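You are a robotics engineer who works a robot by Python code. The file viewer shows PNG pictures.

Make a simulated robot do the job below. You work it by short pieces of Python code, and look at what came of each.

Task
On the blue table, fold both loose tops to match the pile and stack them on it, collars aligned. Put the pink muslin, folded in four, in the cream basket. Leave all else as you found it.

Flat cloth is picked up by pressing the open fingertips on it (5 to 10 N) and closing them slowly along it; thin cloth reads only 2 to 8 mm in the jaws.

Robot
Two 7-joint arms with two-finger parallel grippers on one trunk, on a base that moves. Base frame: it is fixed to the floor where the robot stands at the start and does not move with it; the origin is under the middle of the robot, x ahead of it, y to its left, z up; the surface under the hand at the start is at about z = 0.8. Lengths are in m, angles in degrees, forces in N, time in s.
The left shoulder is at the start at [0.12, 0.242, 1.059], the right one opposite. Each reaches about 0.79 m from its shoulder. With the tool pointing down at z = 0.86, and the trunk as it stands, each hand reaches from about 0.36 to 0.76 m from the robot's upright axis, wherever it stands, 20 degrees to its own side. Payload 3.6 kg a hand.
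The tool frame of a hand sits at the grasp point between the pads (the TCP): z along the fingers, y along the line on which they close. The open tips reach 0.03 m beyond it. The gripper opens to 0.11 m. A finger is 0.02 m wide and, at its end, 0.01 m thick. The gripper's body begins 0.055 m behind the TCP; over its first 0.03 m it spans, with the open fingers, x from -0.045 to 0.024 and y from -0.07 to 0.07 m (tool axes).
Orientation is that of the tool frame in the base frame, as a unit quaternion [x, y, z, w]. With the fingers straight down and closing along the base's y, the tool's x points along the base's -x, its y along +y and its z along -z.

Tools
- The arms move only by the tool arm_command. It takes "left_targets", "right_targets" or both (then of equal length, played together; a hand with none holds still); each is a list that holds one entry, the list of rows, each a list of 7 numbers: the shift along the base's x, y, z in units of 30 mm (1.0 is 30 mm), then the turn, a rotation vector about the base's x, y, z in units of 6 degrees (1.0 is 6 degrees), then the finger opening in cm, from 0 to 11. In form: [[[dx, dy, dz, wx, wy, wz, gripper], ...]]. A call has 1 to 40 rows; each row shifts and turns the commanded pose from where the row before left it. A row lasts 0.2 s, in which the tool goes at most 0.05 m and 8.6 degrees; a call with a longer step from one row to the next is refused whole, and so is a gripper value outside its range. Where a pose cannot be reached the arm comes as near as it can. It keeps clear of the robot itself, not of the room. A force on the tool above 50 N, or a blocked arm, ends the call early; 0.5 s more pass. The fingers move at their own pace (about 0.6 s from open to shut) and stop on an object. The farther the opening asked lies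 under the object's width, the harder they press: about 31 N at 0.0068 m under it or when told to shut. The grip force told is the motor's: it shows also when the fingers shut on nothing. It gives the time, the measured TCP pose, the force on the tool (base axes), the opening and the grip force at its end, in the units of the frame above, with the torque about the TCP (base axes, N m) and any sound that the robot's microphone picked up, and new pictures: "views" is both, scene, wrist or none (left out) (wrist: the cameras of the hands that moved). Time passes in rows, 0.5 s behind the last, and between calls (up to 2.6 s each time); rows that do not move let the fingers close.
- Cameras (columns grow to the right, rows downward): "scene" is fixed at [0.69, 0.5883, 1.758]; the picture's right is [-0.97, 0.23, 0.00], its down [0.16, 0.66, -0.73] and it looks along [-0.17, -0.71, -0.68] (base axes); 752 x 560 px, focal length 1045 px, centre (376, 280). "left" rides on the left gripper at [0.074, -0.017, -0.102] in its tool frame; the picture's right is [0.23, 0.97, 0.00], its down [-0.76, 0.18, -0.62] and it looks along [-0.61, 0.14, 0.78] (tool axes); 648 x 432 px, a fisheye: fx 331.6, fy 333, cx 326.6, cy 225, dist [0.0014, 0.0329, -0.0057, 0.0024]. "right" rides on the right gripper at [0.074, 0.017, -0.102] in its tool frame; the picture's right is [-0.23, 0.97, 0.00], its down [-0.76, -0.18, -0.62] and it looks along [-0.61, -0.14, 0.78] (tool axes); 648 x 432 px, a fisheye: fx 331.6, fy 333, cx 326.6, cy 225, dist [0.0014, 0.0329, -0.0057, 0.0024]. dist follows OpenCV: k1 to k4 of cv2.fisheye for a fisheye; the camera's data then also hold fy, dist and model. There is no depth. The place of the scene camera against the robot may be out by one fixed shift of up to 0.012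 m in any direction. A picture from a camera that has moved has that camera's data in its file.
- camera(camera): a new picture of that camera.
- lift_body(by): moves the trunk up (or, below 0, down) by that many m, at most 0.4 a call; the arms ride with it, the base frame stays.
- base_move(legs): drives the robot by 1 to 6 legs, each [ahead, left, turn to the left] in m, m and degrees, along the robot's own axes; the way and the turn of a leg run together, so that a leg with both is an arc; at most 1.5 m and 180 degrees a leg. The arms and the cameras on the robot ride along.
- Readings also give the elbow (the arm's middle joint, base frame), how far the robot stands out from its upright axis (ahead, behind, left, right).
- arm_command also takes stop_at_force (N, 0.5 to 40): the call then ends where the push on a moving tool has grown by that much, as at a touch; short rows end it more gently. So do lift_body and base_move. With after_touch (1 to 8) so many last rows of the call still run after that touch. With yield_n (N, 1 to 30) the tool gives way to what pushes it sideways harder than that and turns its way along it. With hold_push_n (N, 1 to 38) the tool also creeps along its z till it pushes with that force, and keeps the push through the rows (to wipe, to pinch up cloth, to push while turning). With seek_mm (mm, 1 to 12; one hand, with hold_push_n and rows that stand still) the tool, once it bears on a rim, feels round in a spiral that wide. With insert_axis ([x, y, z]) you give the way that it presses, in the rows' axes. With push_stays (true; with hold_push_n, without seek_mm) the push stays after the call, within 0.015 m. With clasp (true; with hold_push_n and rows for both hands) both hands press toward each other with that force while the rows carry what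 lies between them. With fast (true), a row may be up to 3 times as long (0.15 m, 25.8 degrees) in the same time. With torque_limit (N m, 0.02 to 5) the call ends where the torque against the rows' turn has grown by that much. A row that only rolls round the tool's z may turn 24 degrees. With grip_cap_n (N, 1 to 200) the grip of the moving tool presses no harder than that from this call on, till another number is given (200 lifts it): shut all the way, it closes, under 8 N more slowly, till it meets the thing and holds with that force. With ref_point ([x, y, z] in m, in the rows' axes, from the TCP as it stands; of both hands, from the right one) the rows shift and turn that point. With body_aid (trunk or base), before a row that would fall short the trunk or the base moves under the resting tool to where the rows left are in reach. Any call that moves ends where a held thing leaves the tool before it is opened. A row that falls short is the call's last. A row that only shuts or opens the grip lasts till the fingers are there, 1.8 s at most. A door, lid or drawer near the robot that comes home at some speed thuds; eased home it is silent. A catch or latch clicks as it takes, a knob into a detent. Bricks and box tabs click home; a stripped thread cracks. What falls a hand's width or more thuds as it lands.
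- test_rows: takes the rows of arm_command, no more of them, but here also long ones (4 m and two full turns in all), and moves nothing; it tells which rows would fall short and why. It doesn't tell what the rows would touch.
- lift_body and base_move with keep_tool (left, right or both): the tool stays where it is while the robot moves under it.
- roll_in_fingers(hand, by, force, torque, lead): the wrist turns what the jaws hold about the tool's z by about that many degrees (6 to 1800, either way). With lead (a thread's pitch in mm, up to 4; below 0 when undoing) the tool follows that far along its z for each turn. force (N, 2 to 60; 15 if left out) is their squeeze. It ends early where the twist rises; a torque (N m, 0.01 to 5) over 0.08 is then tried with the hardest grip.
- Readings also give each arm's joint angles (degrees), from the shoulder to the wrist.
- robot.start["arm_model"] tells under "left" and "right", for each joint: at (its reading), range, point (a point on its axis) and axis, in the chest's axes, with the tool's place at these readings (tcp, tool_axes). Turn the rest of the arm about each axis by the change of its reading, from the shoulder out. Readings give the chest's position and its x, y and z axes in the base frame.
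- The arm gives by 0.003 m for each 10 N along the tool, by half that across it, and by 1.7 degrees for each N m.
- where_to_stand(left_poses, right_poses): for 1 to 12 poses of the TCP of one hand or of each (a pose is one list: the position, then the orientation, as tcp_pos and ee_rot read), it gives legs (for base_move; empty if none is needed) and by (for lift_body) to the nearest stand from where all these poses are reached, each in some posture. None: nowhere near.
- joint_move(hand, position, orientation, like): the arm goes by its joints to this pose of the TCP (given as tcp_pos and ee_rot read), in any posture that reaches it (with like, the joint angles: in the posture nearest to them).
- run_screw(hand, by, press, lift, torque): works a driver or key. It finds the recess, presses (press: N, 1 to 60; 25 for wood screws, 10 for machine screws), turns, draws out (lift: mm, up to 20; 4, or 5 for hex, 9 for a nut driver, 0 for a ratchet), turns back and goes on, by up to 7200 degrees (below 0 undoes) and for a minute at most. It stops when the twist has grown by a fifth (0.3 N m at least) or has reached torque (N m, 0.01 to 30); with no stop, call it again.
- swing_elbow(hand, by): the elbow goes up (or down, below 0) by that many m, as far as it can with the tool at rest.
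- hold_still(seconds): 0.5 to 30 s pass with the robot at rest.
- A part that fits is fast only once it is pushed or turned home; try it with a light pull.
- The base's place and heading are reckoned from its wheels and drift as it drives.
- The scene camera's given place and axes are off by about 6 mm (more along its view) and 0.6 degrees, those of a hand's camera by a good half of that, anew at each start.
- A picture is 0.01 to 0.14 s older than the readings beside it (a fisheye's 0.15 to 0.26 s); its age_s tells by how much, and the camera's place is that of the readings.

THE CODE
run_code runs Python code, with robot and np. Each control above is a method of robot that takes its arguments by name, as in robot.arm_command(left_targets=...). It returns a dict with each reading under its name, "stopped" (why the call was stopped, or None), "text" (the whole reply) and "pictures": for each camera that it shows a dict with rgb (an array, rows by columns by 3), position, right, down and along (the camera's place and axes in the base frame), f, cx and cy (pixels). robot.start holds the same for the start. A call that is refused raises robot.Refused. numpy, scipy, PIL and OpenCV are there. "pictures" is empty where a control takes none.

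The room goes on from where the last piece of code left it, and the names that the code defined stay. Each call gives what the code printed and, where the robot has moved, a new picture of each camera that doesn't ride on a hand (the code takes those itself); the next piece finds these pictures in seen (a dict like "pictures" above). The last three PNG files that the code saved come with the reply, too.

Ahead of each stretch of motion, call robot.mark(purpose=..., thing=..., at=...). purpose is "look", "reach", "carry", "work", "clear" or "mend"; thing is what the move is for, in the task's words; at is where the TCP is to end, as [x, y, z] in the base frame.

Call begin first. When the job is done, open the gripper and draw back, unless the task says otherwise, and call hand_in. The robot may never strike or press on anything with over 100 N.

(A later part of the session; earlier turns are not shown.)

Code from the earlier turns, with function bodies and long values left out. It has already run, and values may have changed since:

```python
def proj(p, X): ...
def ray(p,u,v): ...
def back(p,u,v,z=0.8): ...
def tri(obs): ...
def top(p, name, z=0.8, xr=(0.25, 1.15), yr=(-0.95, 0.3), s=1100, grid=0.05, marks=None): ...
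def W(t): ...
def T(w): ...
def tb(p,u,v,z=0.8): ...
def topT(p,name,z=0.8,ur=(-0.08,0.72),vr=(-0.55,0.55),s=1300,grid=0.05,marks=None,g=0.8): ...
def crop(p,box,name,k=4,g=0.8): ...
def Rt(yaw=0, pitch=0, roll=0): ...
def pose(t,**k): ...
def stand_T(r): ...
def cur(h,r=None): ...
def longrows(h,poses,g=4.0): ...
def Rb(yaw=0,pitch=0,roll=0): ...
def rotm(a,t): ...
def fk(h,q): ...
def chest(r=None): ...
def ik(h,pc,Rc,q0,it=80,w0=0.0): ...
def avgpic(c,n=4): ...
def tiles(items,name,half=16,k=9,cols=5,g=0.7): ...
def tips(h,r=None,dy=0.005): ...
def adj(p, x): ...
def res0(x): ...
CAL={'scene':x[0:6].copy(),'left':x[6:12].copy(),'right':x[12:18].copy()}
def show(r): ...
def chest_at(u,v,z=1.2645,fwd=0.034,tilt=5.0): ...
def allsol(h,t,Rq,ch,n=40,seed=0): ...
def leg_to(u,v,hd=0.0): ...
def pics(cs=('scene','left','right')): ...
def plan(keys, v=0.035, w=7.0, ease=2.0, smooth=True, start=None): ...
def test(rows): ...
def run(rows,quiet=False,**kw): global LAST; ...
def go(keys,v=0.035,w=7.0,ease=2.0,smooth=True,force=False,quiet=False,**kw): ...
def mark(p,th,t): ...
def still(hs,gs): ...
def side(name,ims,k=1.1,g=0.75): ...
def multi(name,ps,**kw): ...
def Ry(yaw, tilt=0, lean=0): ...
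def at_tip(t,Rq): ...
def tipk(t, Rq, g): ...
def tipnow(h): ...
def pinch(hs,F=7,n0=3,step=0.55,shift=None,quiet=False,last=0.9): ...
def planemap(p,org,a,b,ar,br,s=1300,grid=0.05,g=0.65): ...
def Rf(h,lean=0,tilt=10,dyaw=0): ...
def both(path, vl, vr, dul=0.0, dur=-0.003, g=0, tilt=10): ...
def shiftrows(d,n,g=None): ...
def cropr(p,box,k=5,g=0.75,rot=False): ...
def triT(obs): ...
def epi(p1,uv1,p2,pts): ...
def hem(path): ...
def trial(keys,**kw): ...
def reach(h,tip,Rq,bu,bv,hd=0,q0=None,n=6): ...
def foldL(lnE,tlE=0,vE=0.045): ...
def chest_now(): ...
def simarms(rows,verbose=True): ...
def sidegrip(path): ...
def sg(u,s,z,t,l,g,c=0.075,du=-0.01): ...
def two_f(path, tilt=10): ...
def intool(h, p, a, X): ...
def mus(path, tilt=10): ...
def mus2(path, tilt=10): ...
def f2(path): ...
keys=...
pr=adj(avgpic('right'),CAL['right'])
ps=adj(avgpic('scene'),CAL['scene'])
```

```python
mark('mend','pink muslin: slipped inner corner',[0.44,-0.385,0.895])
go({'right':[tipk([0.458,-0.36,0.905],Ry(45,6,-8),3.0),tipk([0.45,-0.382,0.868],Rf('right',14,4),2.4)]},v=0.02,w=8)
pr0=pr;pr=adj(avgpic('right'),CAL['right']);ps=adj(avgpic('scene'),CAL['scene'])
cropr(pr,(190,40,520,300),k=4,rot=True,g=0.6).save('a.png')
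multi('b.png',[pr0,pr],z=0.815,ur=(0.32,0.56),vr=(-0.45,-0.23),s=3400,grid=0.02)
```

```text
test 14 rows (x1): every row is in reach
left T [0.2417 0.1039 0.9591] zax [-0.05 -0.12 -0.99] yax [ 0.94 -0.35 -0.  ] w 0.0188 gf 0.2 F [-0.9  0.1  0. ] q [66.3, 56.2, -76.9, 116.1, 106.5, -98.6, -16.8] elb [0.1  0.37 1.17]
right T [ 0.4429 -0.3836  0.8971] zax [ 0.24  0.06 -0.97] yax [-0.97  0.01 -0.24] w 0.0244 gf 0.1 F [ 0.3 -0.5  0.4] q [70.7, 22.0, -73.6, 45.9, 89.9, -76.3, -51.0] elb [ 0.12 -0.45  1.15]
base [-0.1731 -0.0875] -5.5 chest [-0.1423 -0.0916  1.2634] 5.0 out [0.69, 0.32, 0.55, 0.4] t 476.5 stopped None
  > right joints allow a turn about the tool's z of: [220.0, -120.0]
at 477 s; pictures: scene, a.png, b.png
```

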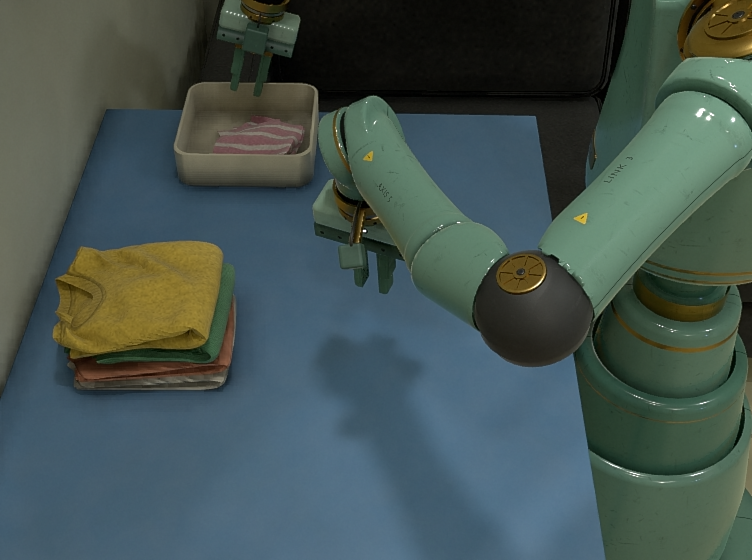

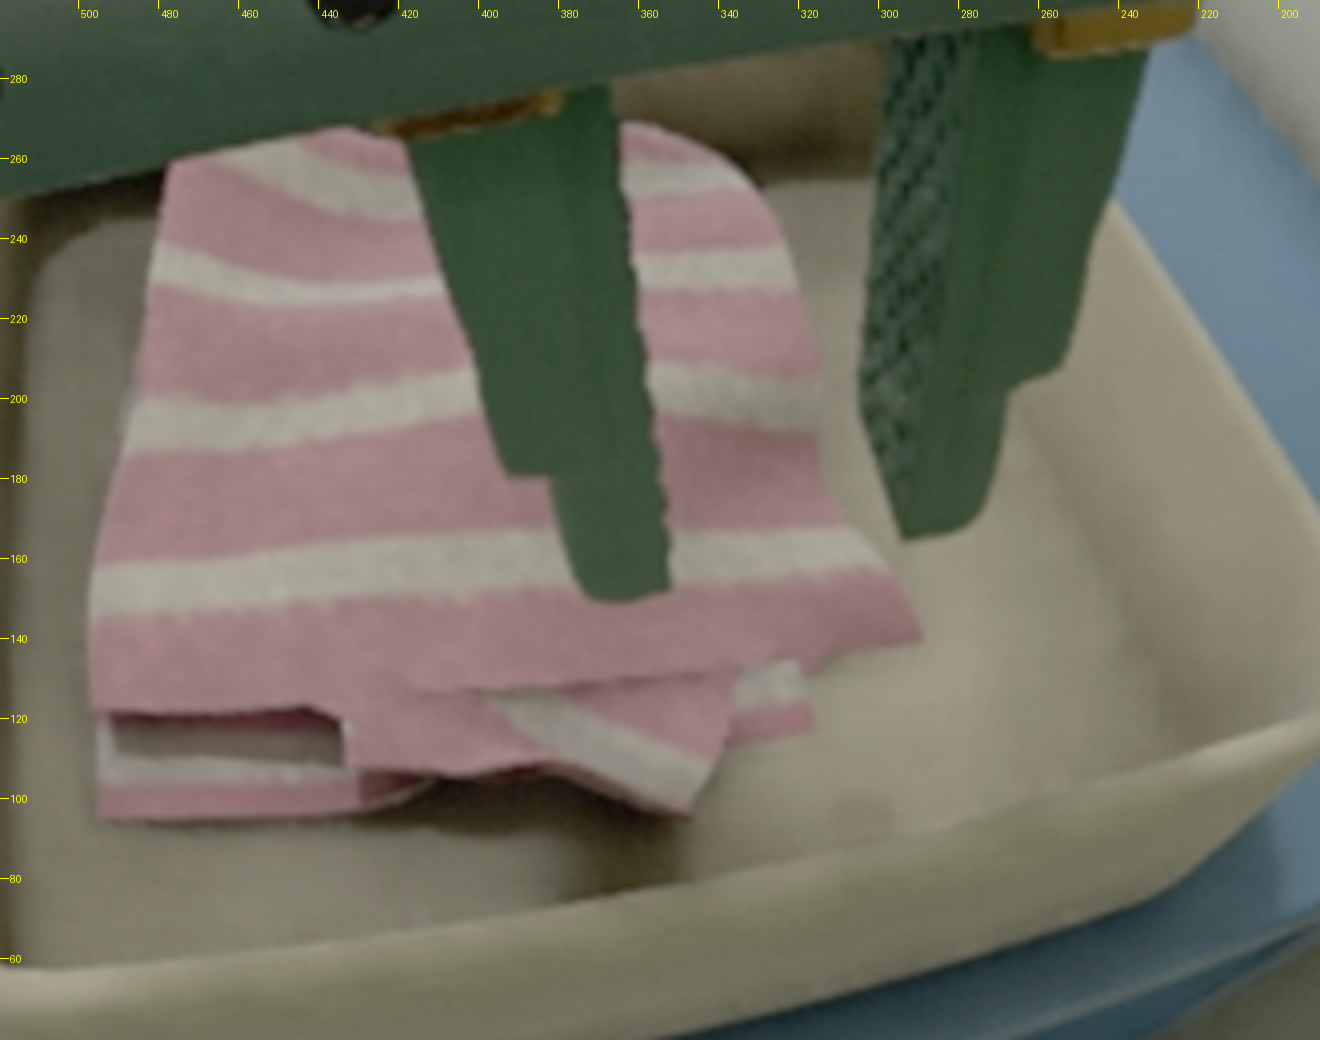

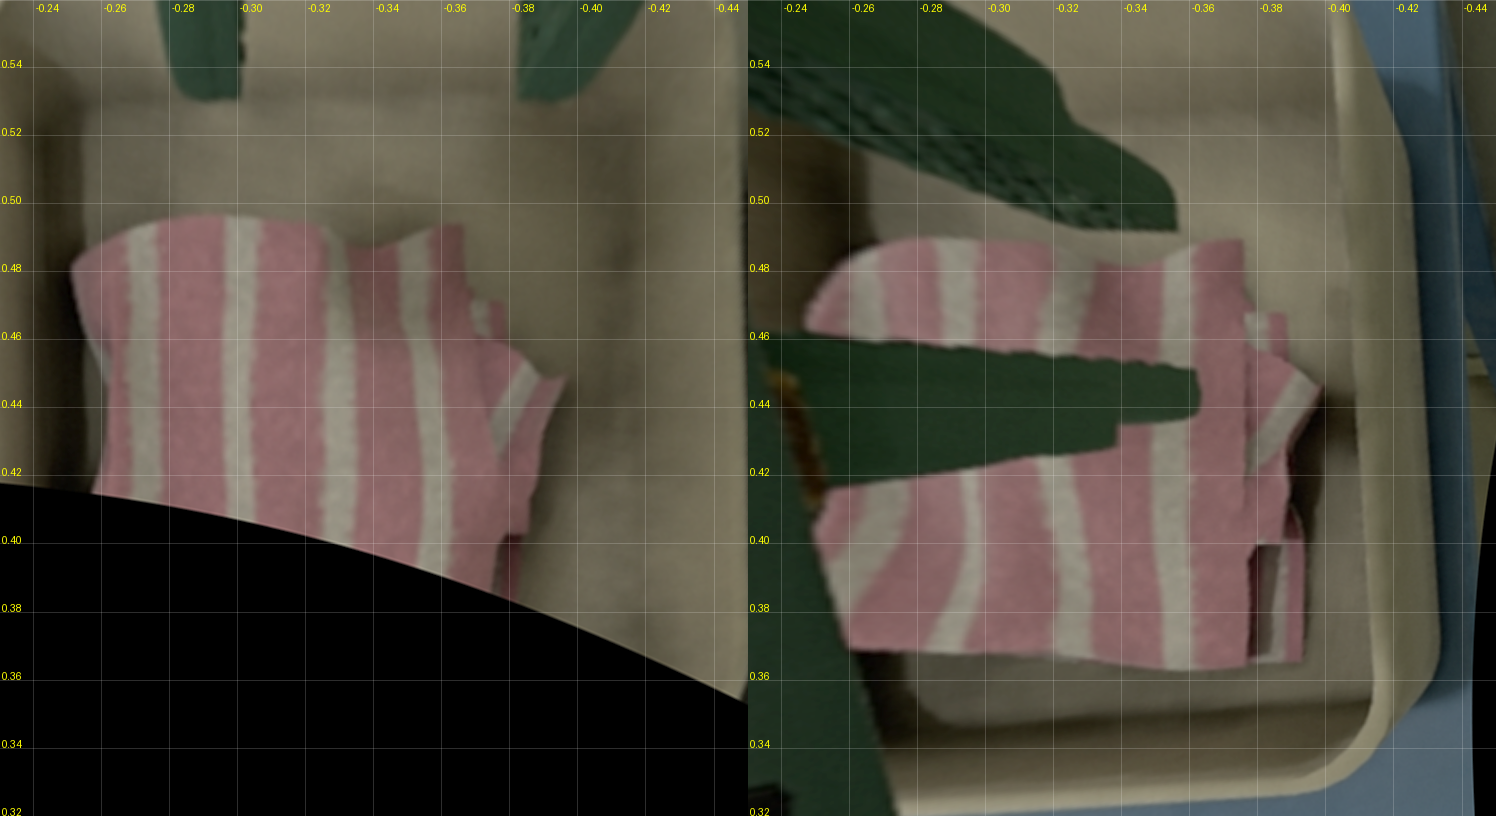

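```python
for nm,a,b in [('B',(226.5,88),(346,96)),('Bfar',(256,93),(336,130)),('stripe end',(240,88),(343,105)),('pleat',(220,28),(433,108)),('C',(258,106),(316,117)),('D',(281,127),(289,139)),('s4 at far',(297,119),(304,162)),('s3 far',(326,114),(315,199)),('s2 far',(361,112),(321,233)),('s1 far',(398,102),(335,257))]:
    X,r=triT([(pr0,*a),(pr,*b)]);print(nm,X,np.round(r,1).ravel())
print(reach('right',[0.50,-0.385,0.822],Rf('right',22,4),-0.1731,-0.0875,-5.5),reach('right',[0.445,-0.39,0.812],Rf('right',14,4),-0.1731,-0.0875,-5.5))
```

```text
B [ 0.4486 -0.3975  0.8124] [-0.4 -1.3 -1.8  0.5]
Bfar [ 0.4594 -0.3767  0.813 ] [-0.4 -1.3 -1.7  0.5]
stripe end [ 0.4536 -0.3895  0.806 ] [-0.5 -1.6 -2.1  0.6]
pleat [ 0.4019 -0.3854  0.8129] [-1.3 -2.4 -3.4  0.8]
C [ 0.4741 -0.3819  0.8021] [-0.5 -1.8 -2.3  0.7]
D [ 0.4971 -0.3691  0.8035] [-0.5 -2.2 -2.6  0.9]
s4 at far [ 0.4899 -0.353   0.8093] [-0.7 -3.  -3.5  1.2]
s3 far [ 0.4861 -0.3285  0.8197] [-0.7 -3.4 -3.7  1.2]
s2 far [ 0.4868 -0.3023  0.8271] [-0.7 -3.5 -3.5  1.2]
s1 far [ 0.4837 -0.2738  0.8262] [-0.9 -4.6 -4.2  1.4]
(array([ 69.,  10., -74.,  19.,  89., -55., -72.]), np.float64(0.0141)) (array([ 66.,  18., -73.,  35.,  88., -68., -61.]), np.float64(0.0))
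at 477 s; pictures: none, as the robot has not moved
```

```python
mark('mend','pink muslin: slipped inner corner',[0.446,-0.389,0.838])
leg=leg_to(-0.13,-0.095,-5.5);print(leg)
LAST=robot.base_move(legs=[leg],keep_tool='right');show(LAST)
RB=Rf('right',2,2)
k={'right':[tipk([0.447,-0.388,0.832],RB,2.4)]}
trial({'right':k['right']+[tipk([0.447,-0.388,0.80],RB,2.4),tipk([0.50,-0.38,0.815],Rf('right',16,2),0)]},v=0.015)
go(k,v=0.014,quiet=True)
pr=adj(avgpic('right'),CAL['right'])
cropr(pr,(220,60,480,260),k=5,rot=True,g=0.6).save('a.png')
topT(pr,'b.png',z=0.812,ur=(0.38,0.52),vr=(-0.44,-0.32),s=6000,grid=0.01,marks=[tipnow('right')]);print(tipnow('right'))
```

```text
[0.04360517127400548, -0.0033181806107438205, 0.0]
left T [0.283  0.0966 0.9591] zax [-0.05 -0.12 -0.99] yax [ 0.94 -0.35 -0.  ] w 0.0188 gf 0.1 F [-0.6  0.6 -0.1] q [66.3, 56.2, -76.9, 116.1, 106.6, -98.6, -16.7] elb [0.14 0.37 1.17]
right T [ 0.4411 -0.3834  0.8967] zax [ 0.24  0.06 -0.97] yax [-0.97  0.02 -0.24] w 0.0244 gf 0.1 F [ 0.4 -0.6  0.5] q [69.0, 31.9, -78.0, 66.5, 88.6, -77.0, -38.1] elb [ 0.13 -0.51  1.14]
base [-0.1299 -0.0966] -5.7 chest [-0.1004 -0.0986  1.2632] 5.1 out [0.64, 0.28, 0.55, 0.45] t 478.4 stopped None
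test 10 rows (x1): every row is in reach
test 5 rows (x1): every row is in reach
[ 0.4468 -0.3874  0.8328]
at 480 s; pictures: scene, a.png, b.png
```

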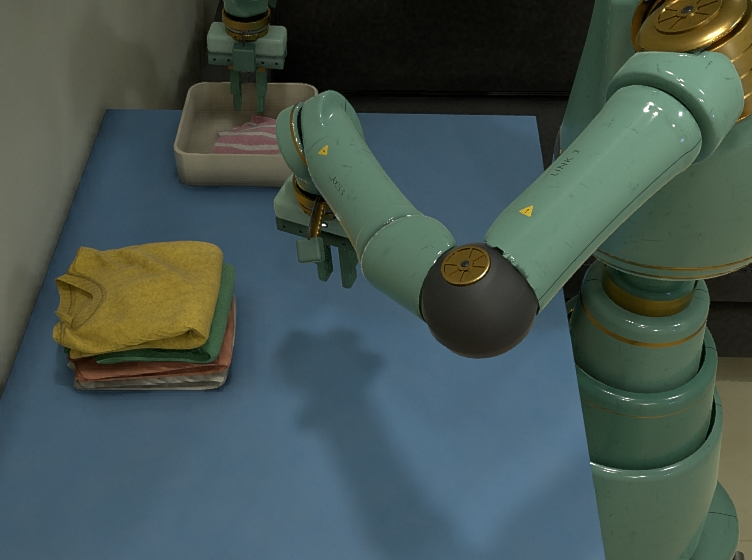

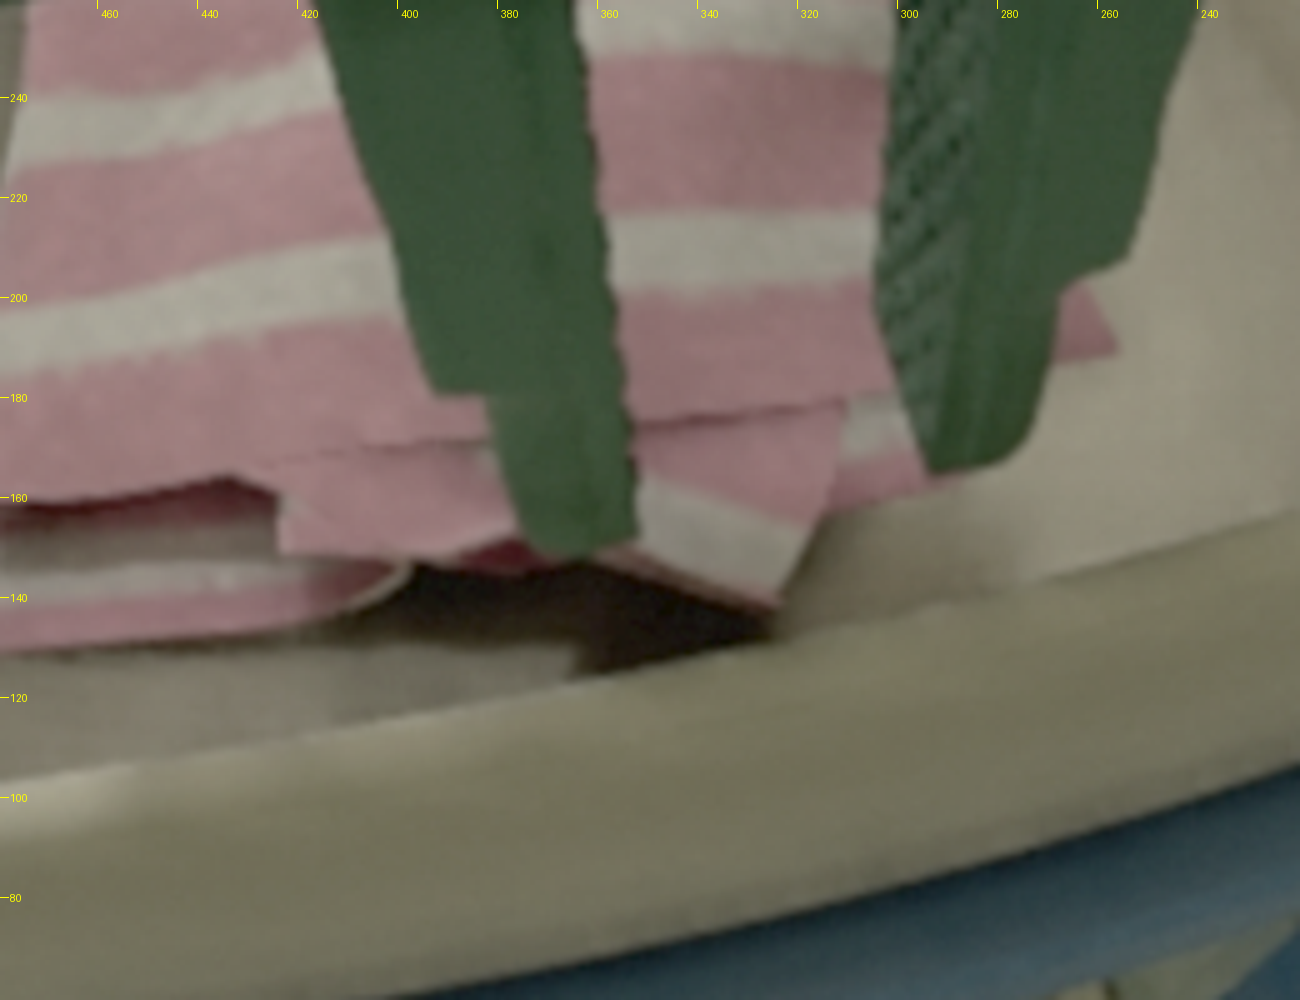

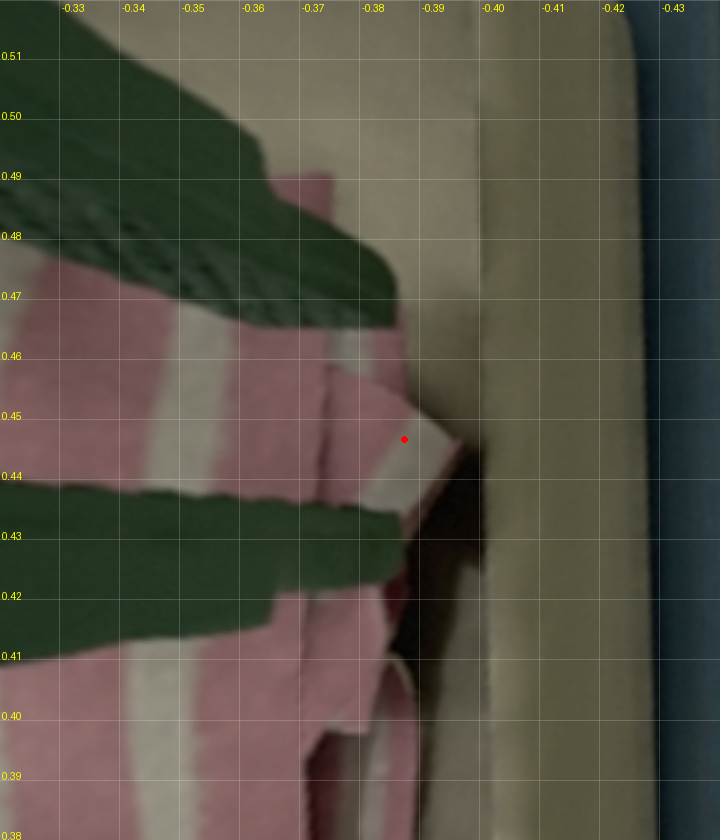

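```python
go({'right':[tipk([0.4425,-0.3865,0.814],RB,3.3)]},v=0.01,quiet=True)
rows=shiftrows({'right':[0,0,-0.016]},5)['right']+shiftrows({'right':[0,0,0.003]},1)['right']
run({'right':rows},stop_at_force=2.0,after_touch=1)
pr=adj(avgpic('right'),CAL['right'])
cropr(pr,(220,80,480,260),k=5,rot=True,g=0.55).save('a.png');print(tipnow('right'))
```

```text
test 4 rows (x1): every row is in reach
left T [0.2827 0.0968 0.9592] zax [-0.05 -0.12 -0.99] yax [ 0.94 -0.35 -0.  ] w 0.0188 gf 0.0 F [-0.6  0.6  0. ] q [66.3, 56.2, -76.9, 116.1, 106.6, -98.6, -16.7] elb [0.14 0.37 1.17]
right T [ 0.4413 -0.3882  0.837 ] zax [ 0.04  0.03 -1.  ] yax [-1.    0.   -0.04] w 0.0322 gf 0.0 F [0.1 0.3 0.5] q [67.9, 16.2, -76.7, 34.4, 95.5, -81.9, -54.2] elb [ 0.16 -0.43  1.13]
base [-0.1299 -0.0966] -5.7 chest [-0.1009 -0.0985  1.2632] 5.0 out [0.66, 0.28, 0.55, 0.37] t 482.6 stopped None
  > right joints allow a turn about the tool's z of: [220.0, -110.0]
  > a touch in row 5; it went on from row 6
[ 0.4424 -0.3872  0.807 ]
at 483 s; pictures: scene, a.png
```

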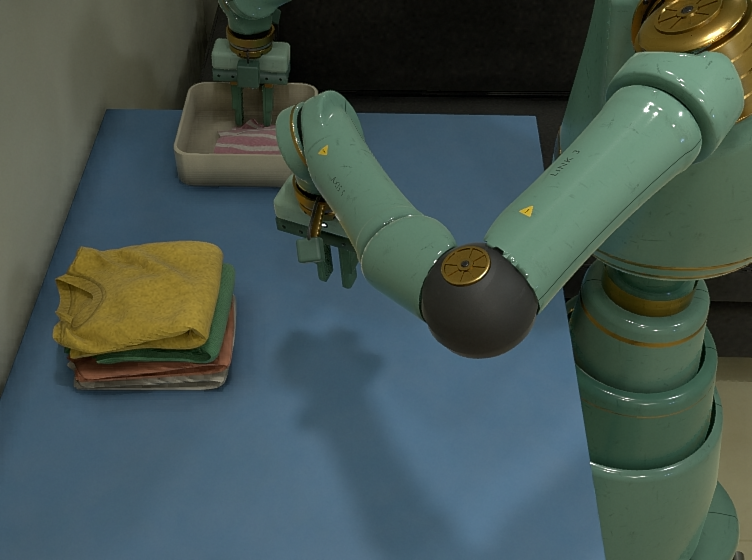

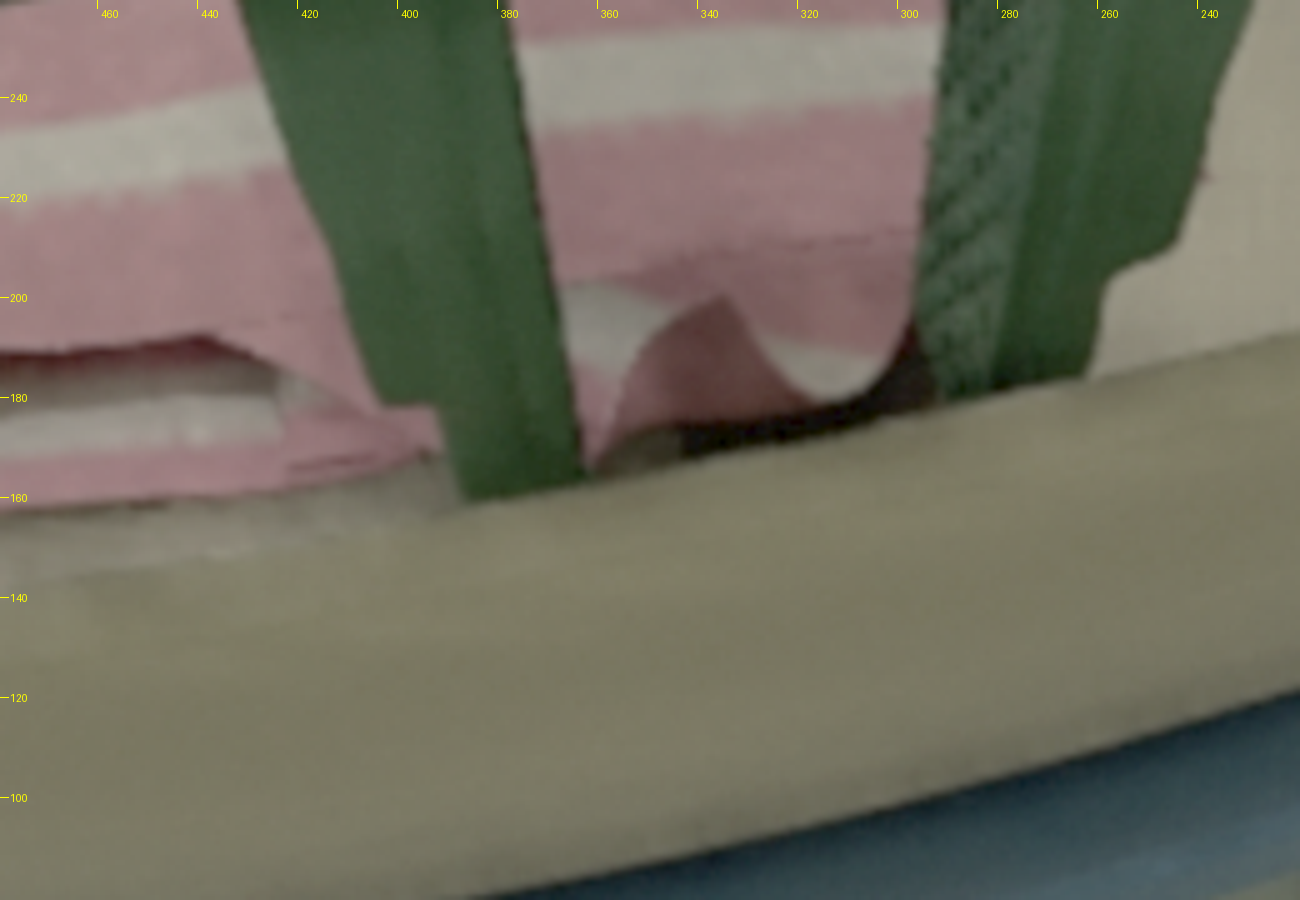

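```python
run(still(['right'],[2.6,1.9,1.2,0,0]),quiet=True);print(LAST['right_grip_width'],LAST['right_finger_force'])
if LAST['right_grip_width']>0.0008:
    mark('mend','pink muslin: draw the inner corner out',[0.487,-0.386,0.843])
    go({'right':[tipk([0.455,-0.388,0.811],Rf('right',5,2),0),tipk([0.492,-0.385,0.813],Rf('right',13,2),0)]},v=0.011)
pr=adj(avgpic('right'),CAL['right']);ps=adj(avgpic('scene'),CAL['scene'])
cropr(pr,(220,80,600,300),k=4,rot=True,g=0.55).save('a.png');print(tipnow('right'))
multi('b.png',[ps,pr],z=0.812,ur=(0.32,0.56),vr=(-0.45,-0.23),s=3400,grid=0.02)
```

```text
0.0014 31.0
test 7 rows (x1): every row is in reach
left T [0.2828 0.0967 0.9592] zax [-0.05 -0.12 -0.99] yax [ 0.94 -0.35 -0.  ] w 0.0188 gf 0.0 F [-0.7  0.6 -0.1] q [66.3, 56.2, -76.9, 116.1, 106.6, -98.6, -16.7] elb [0.14 0.37 1.17]
right T [ 0.4857 -0.386   0.8424] zax [ 0.22  0.04 -0.97] yax [-0.97  0.01 -0.22] w 0.0014 gf 30.9 F [ 0.1 -0.4  0.6] q [68.8, 11.8, -75.1, 25.8, 89.2, -68.0, -63.0] elb [ 0.17 -0.4   1.13]
base [-0.1299 -0.0967] -5.7 chest [-0.1009 -0.0985  1.2632] 5.0 out [0.69, 0.28, 0.55, 0.34] t 491.2 stopped None
  > right joints allow a turn about the tool's z of: [230.0, -110.0]
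[ 0.4924 -0.385   0.8132]
at 491 s; pictures: scene, a.png, b.png
```

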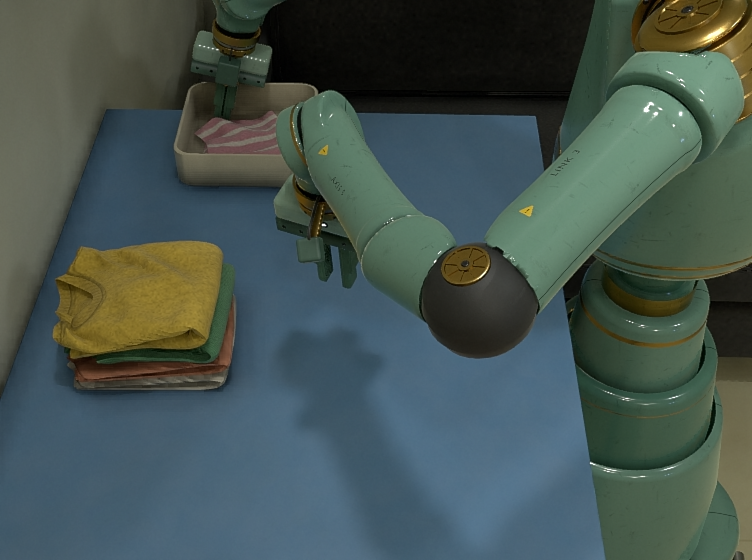

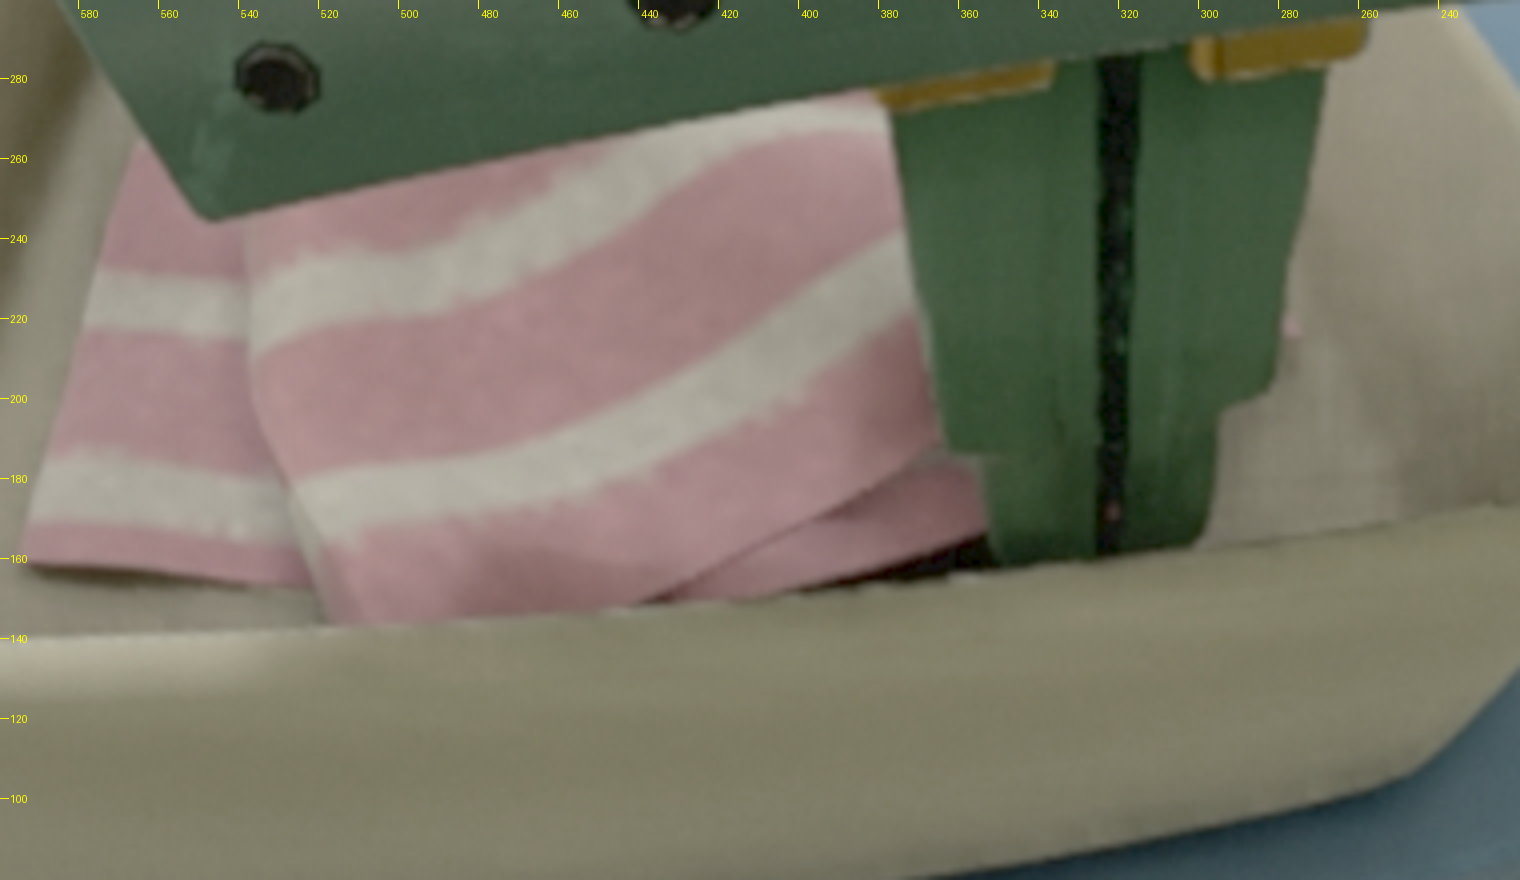

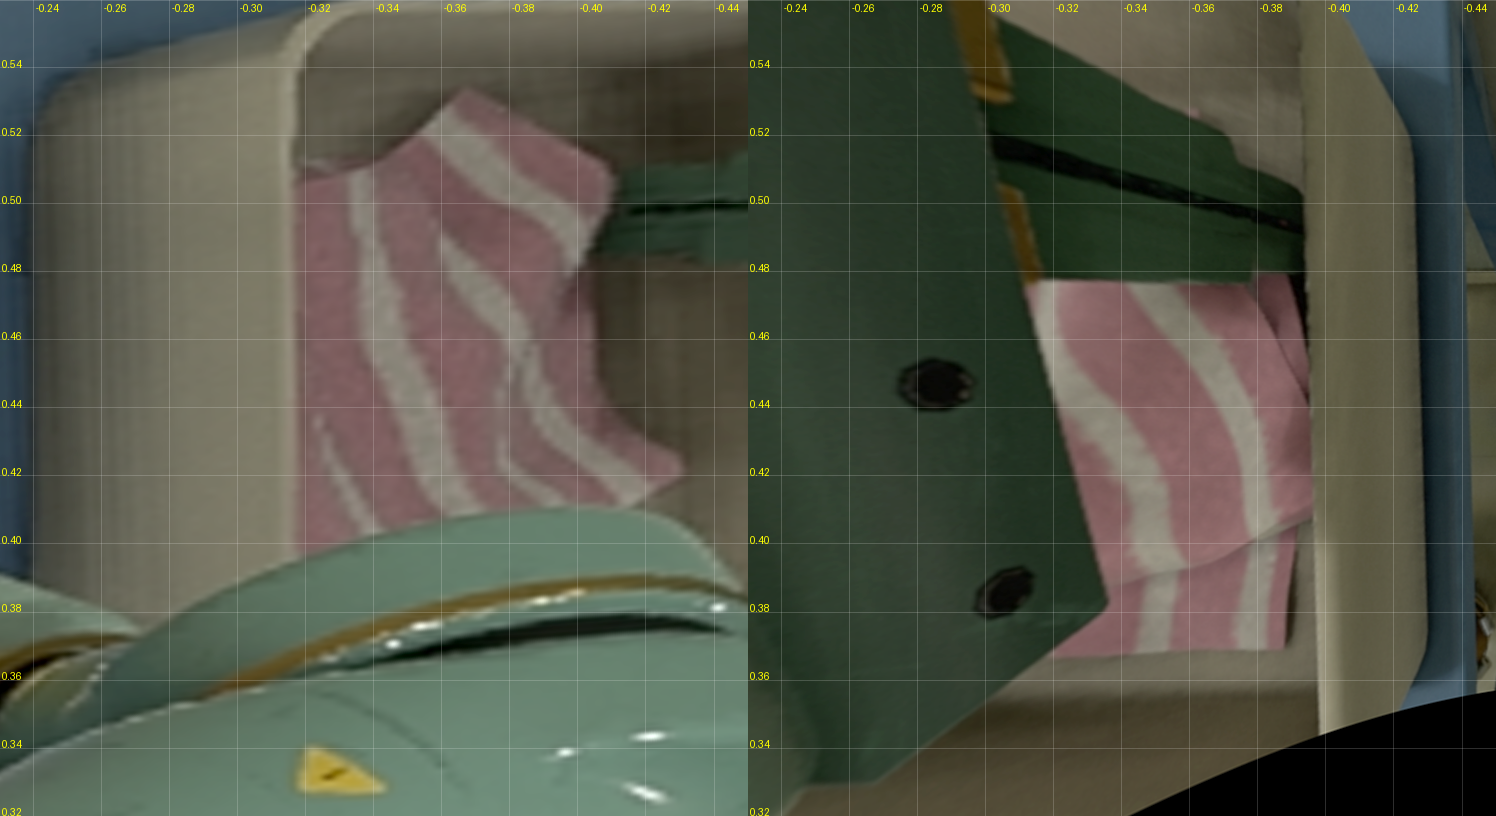

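```python
mark('mend','pink muslin: lift out to refold',[0.29,-0.165,1.22])
keys={'right':[tipk([0.482,-0.375,0.90],Rf('right',14,2),0),tipk([0.44,-0.335,1.06],Rf('right',22,4),0),tipk([0.365,-0.24,1.19],Rf('right',32,6),0),tipk([0.305,-0.16,1.195],Rf('right',35,8),0)],
      'left':[tipk([0.284,0.09,0.93],Ry(-106,16,0),2.0),tipk([0.29,0.07,0.93],Ry(-98,34,0),2.4),tipk([0.295,0.05,0.93],Ry(-92,50,0),2.8),tipk([0.30,0.04,0.93],Ry(-90,55,0),3.0)]}
o=simarms(plan(keys,v=0.03))
go(keys,v=[0.022,0.032,0.035,0.028])
Q=pics();side('c.png',[Q['left'],Q['right']]);cropr(Q['scene'],(170,0,470,330),k=4).save('a.png')
```

```text
min arm-arm 0.355 at row 20 [0.3  0.06 0.95] [ 0.29 -0.16  1.22]
test 20 rows (x1): every row is in reach
left T [0.3008 0.065  0.9474] zax [-0.   -0.82 -0.58] yax [ 1. -0. -0.] w 0.0307 gf 0.1 F [-0.8  0.4 -0.1] q [40.2, 61.4, -58.1, 102.7, 131.1, -56.8, -58.6] elb [0.08 0.39 1.13]
right T [ 0.2876 -0.1639  1.2189] zax [ 0.57  0.11 -0.81] yax [-0.82  0.08 -0.57] w 0.0014 gf 30.9 F [ 0.5 -1.7  0.4] q [110.2, 24.7, -82.6, 122.1, 108.2, -108.2, 39.7] elb [ 0.17 -0.47  1.34]
base [-0.1299 -0.0967] -5.7 chest [-0.101  -0.0985  1.2638] 5.0 out [0.47, 0.28, 0.58, 0.41] t 495.7 stopped None
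  > left joints allow a turn about the tool's z of: [130.0, -260.0]
  > right joints allow a turn about the tool's z of: [140.0, -230.0]
at 498 s; pictures: scene, c.png, a.png
```

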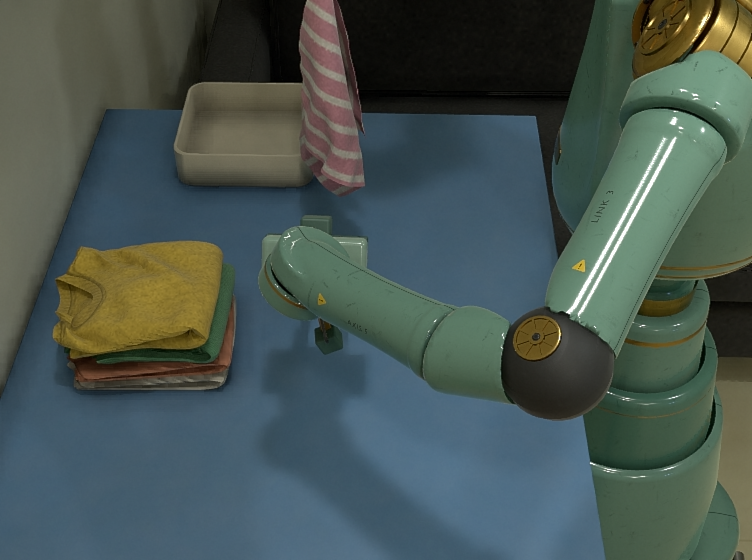

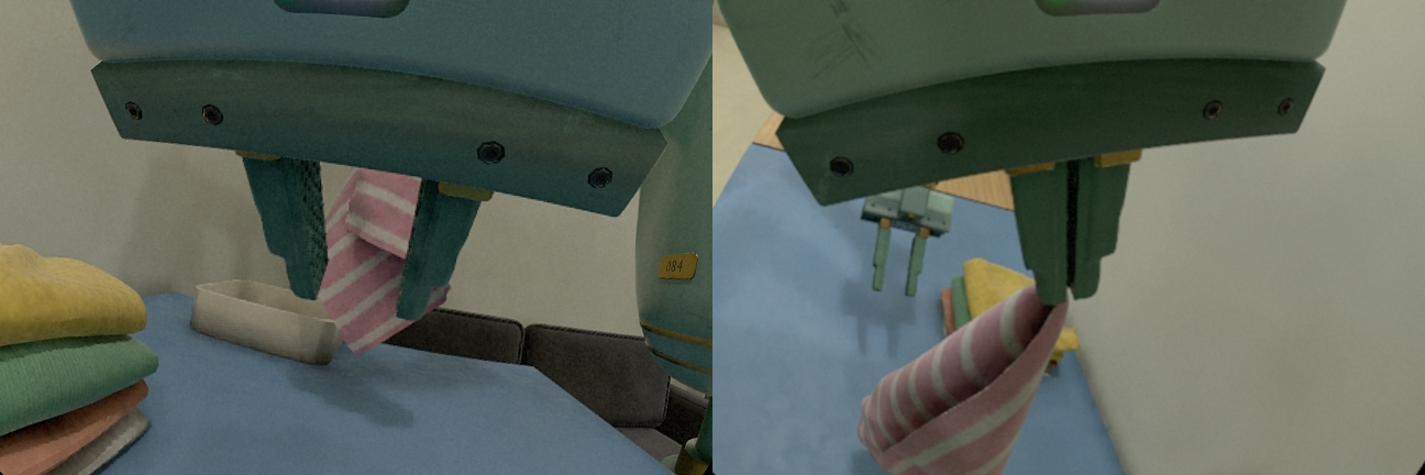

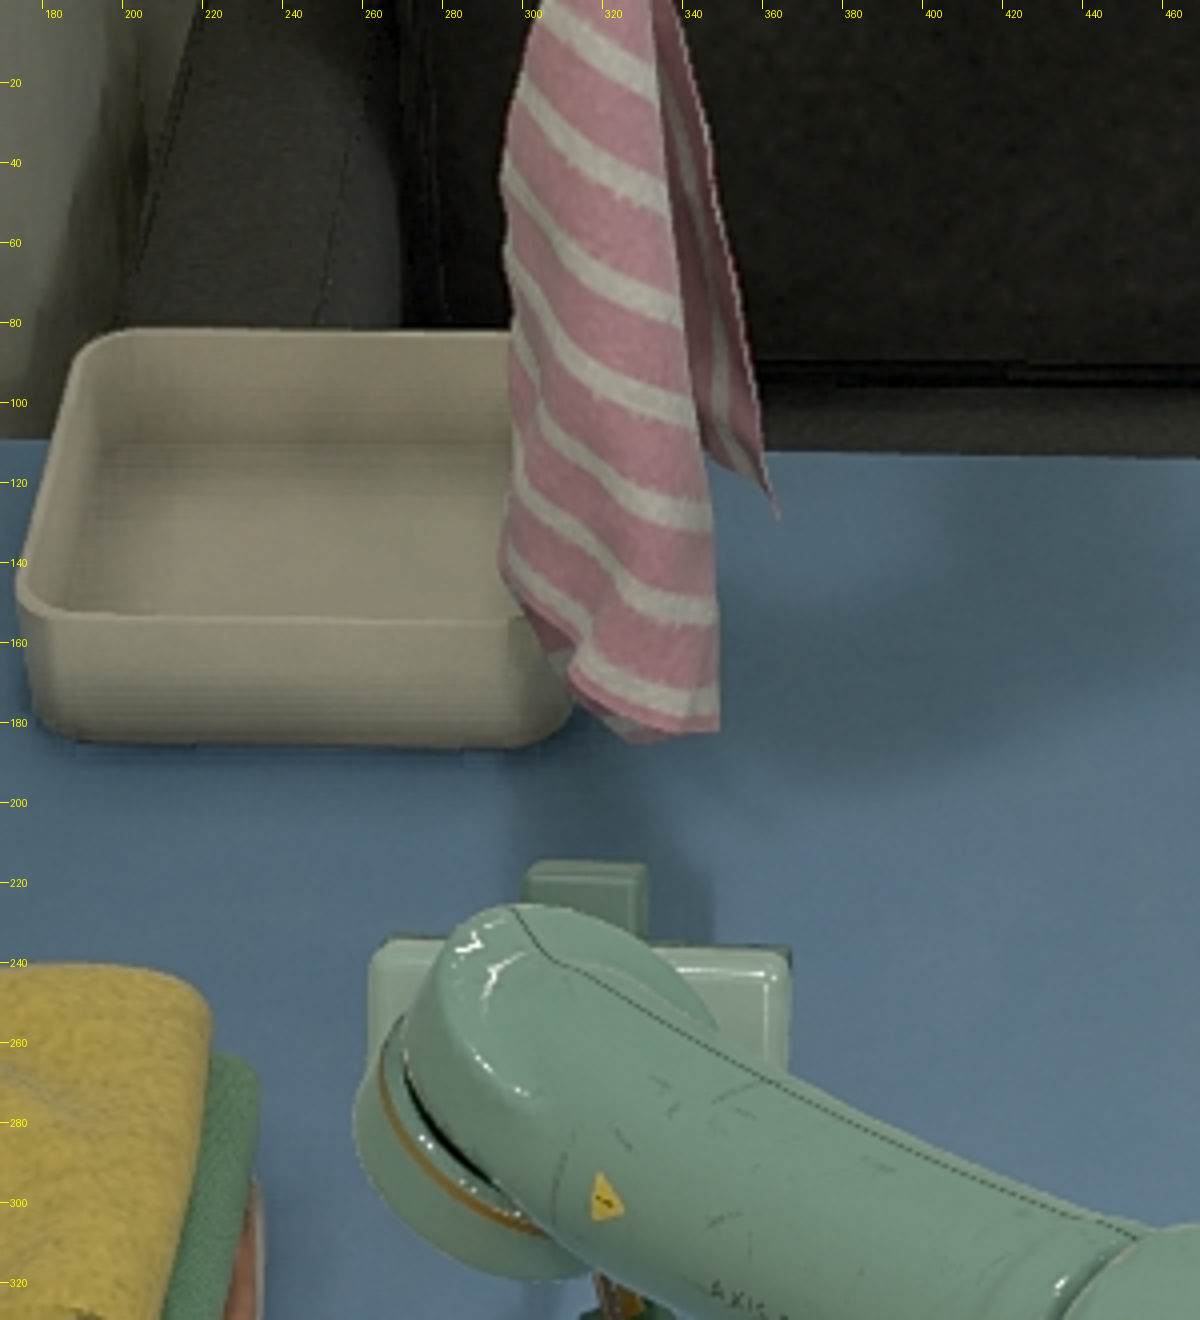

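```python
print(tipnow('left'),tipnow('right'))
from PIL import Image
Q=pics()
for c in Q:
    Image.fromarray(Q[c]['rgb']).save(f'{c}.png')
```

```text
[0.3008 0.0405 0.9301] [ 0.3048 -0.1606  1.1946]
at 502 s; pictures: scene.png, left.png, right.png
```

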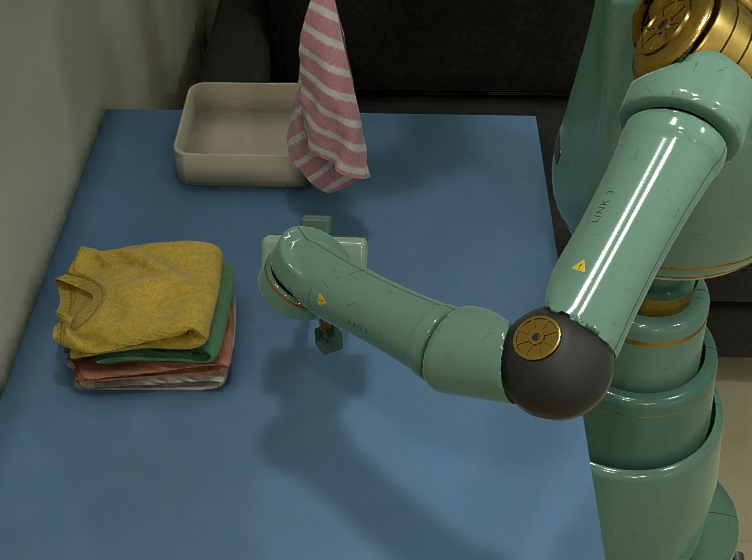

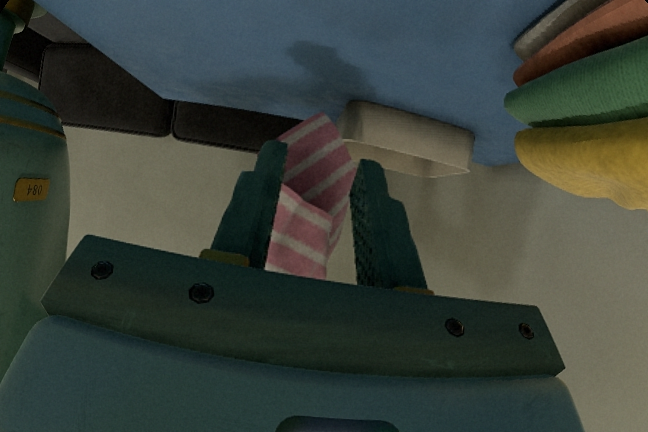

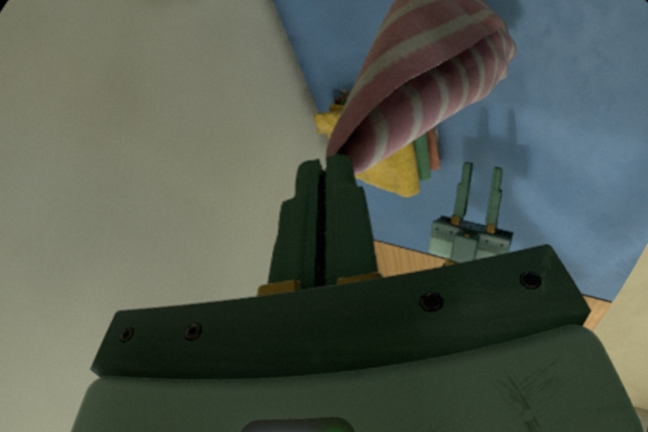

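```python
Q={c:adj(avgpic(c),CAL[c]) for c in ('scene','left','right')}
cropr(Q['scene'],(270,0,400,210),k=5).save('a.png')
cropr(Q['left'],(240,90,400,290),k=5,rot=True,g=0.6).save('b.png')
cropr(Q['right'],(310,0,540,200),k=4,g=0.6).save('c.png')
print(LAST['text'][:1500])
```

```text
time_s: 495.7
left_tcp_pos: [0.5349, -0.291, 0.9474]
left_ee_rot: [0.704, 0.542, -0.364, 0.28]
left_force: [-0.7, 0.6, -0.1]
left_ft_torque: [-0.05, -0.06, 0.1]
left_grip_width: 0.0307
left_finger_force: 0.1
left_joint angles: [40.2, 61.4, -58.1, 102.7, 131.1, -56.8, -58.6]
left_elbow: [0.4022, 0.0801, 1.131]
right_tcp_pos: [0.4637, -0.5089, 1.2189]
right_ee_rot: [-0.563, 0.767, -0.199, 0.234]
right_force: [0.0, -1.8, 0.4]
right_ft_torque: [0.27, 0.1, 0.11]
right_grip_width: 0.0014
right_finger_force: 30.9
right_joint angles: [110.2, 24.7, -82.6, 122.1, 108.2, -108.2, 39.7]
right_elbow: [0.269, -0.776, 1.3441]
left joints allow a turn about the tool's z of: [130.0, -260.0]
right joints allow a turn about the tool's z of: [140.0, -230.0]
trunk travel left (down, up): [-0.377, 0.386]
robot x, y, heading: [0.0772, -0.3373, -20.5]
stands out: [0.47, 0.28, 0.58, 0.41]
chest position: [0.1047, -0.3464, 1.2638]
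chest axes: [[0.9338, -0.3469, -0.0876], [0.3482, 0.9374, -0.0001], [0.0822, -0.0304, 0.9962]]
at 502 s; pictures: a.png, b.png, c.png
```

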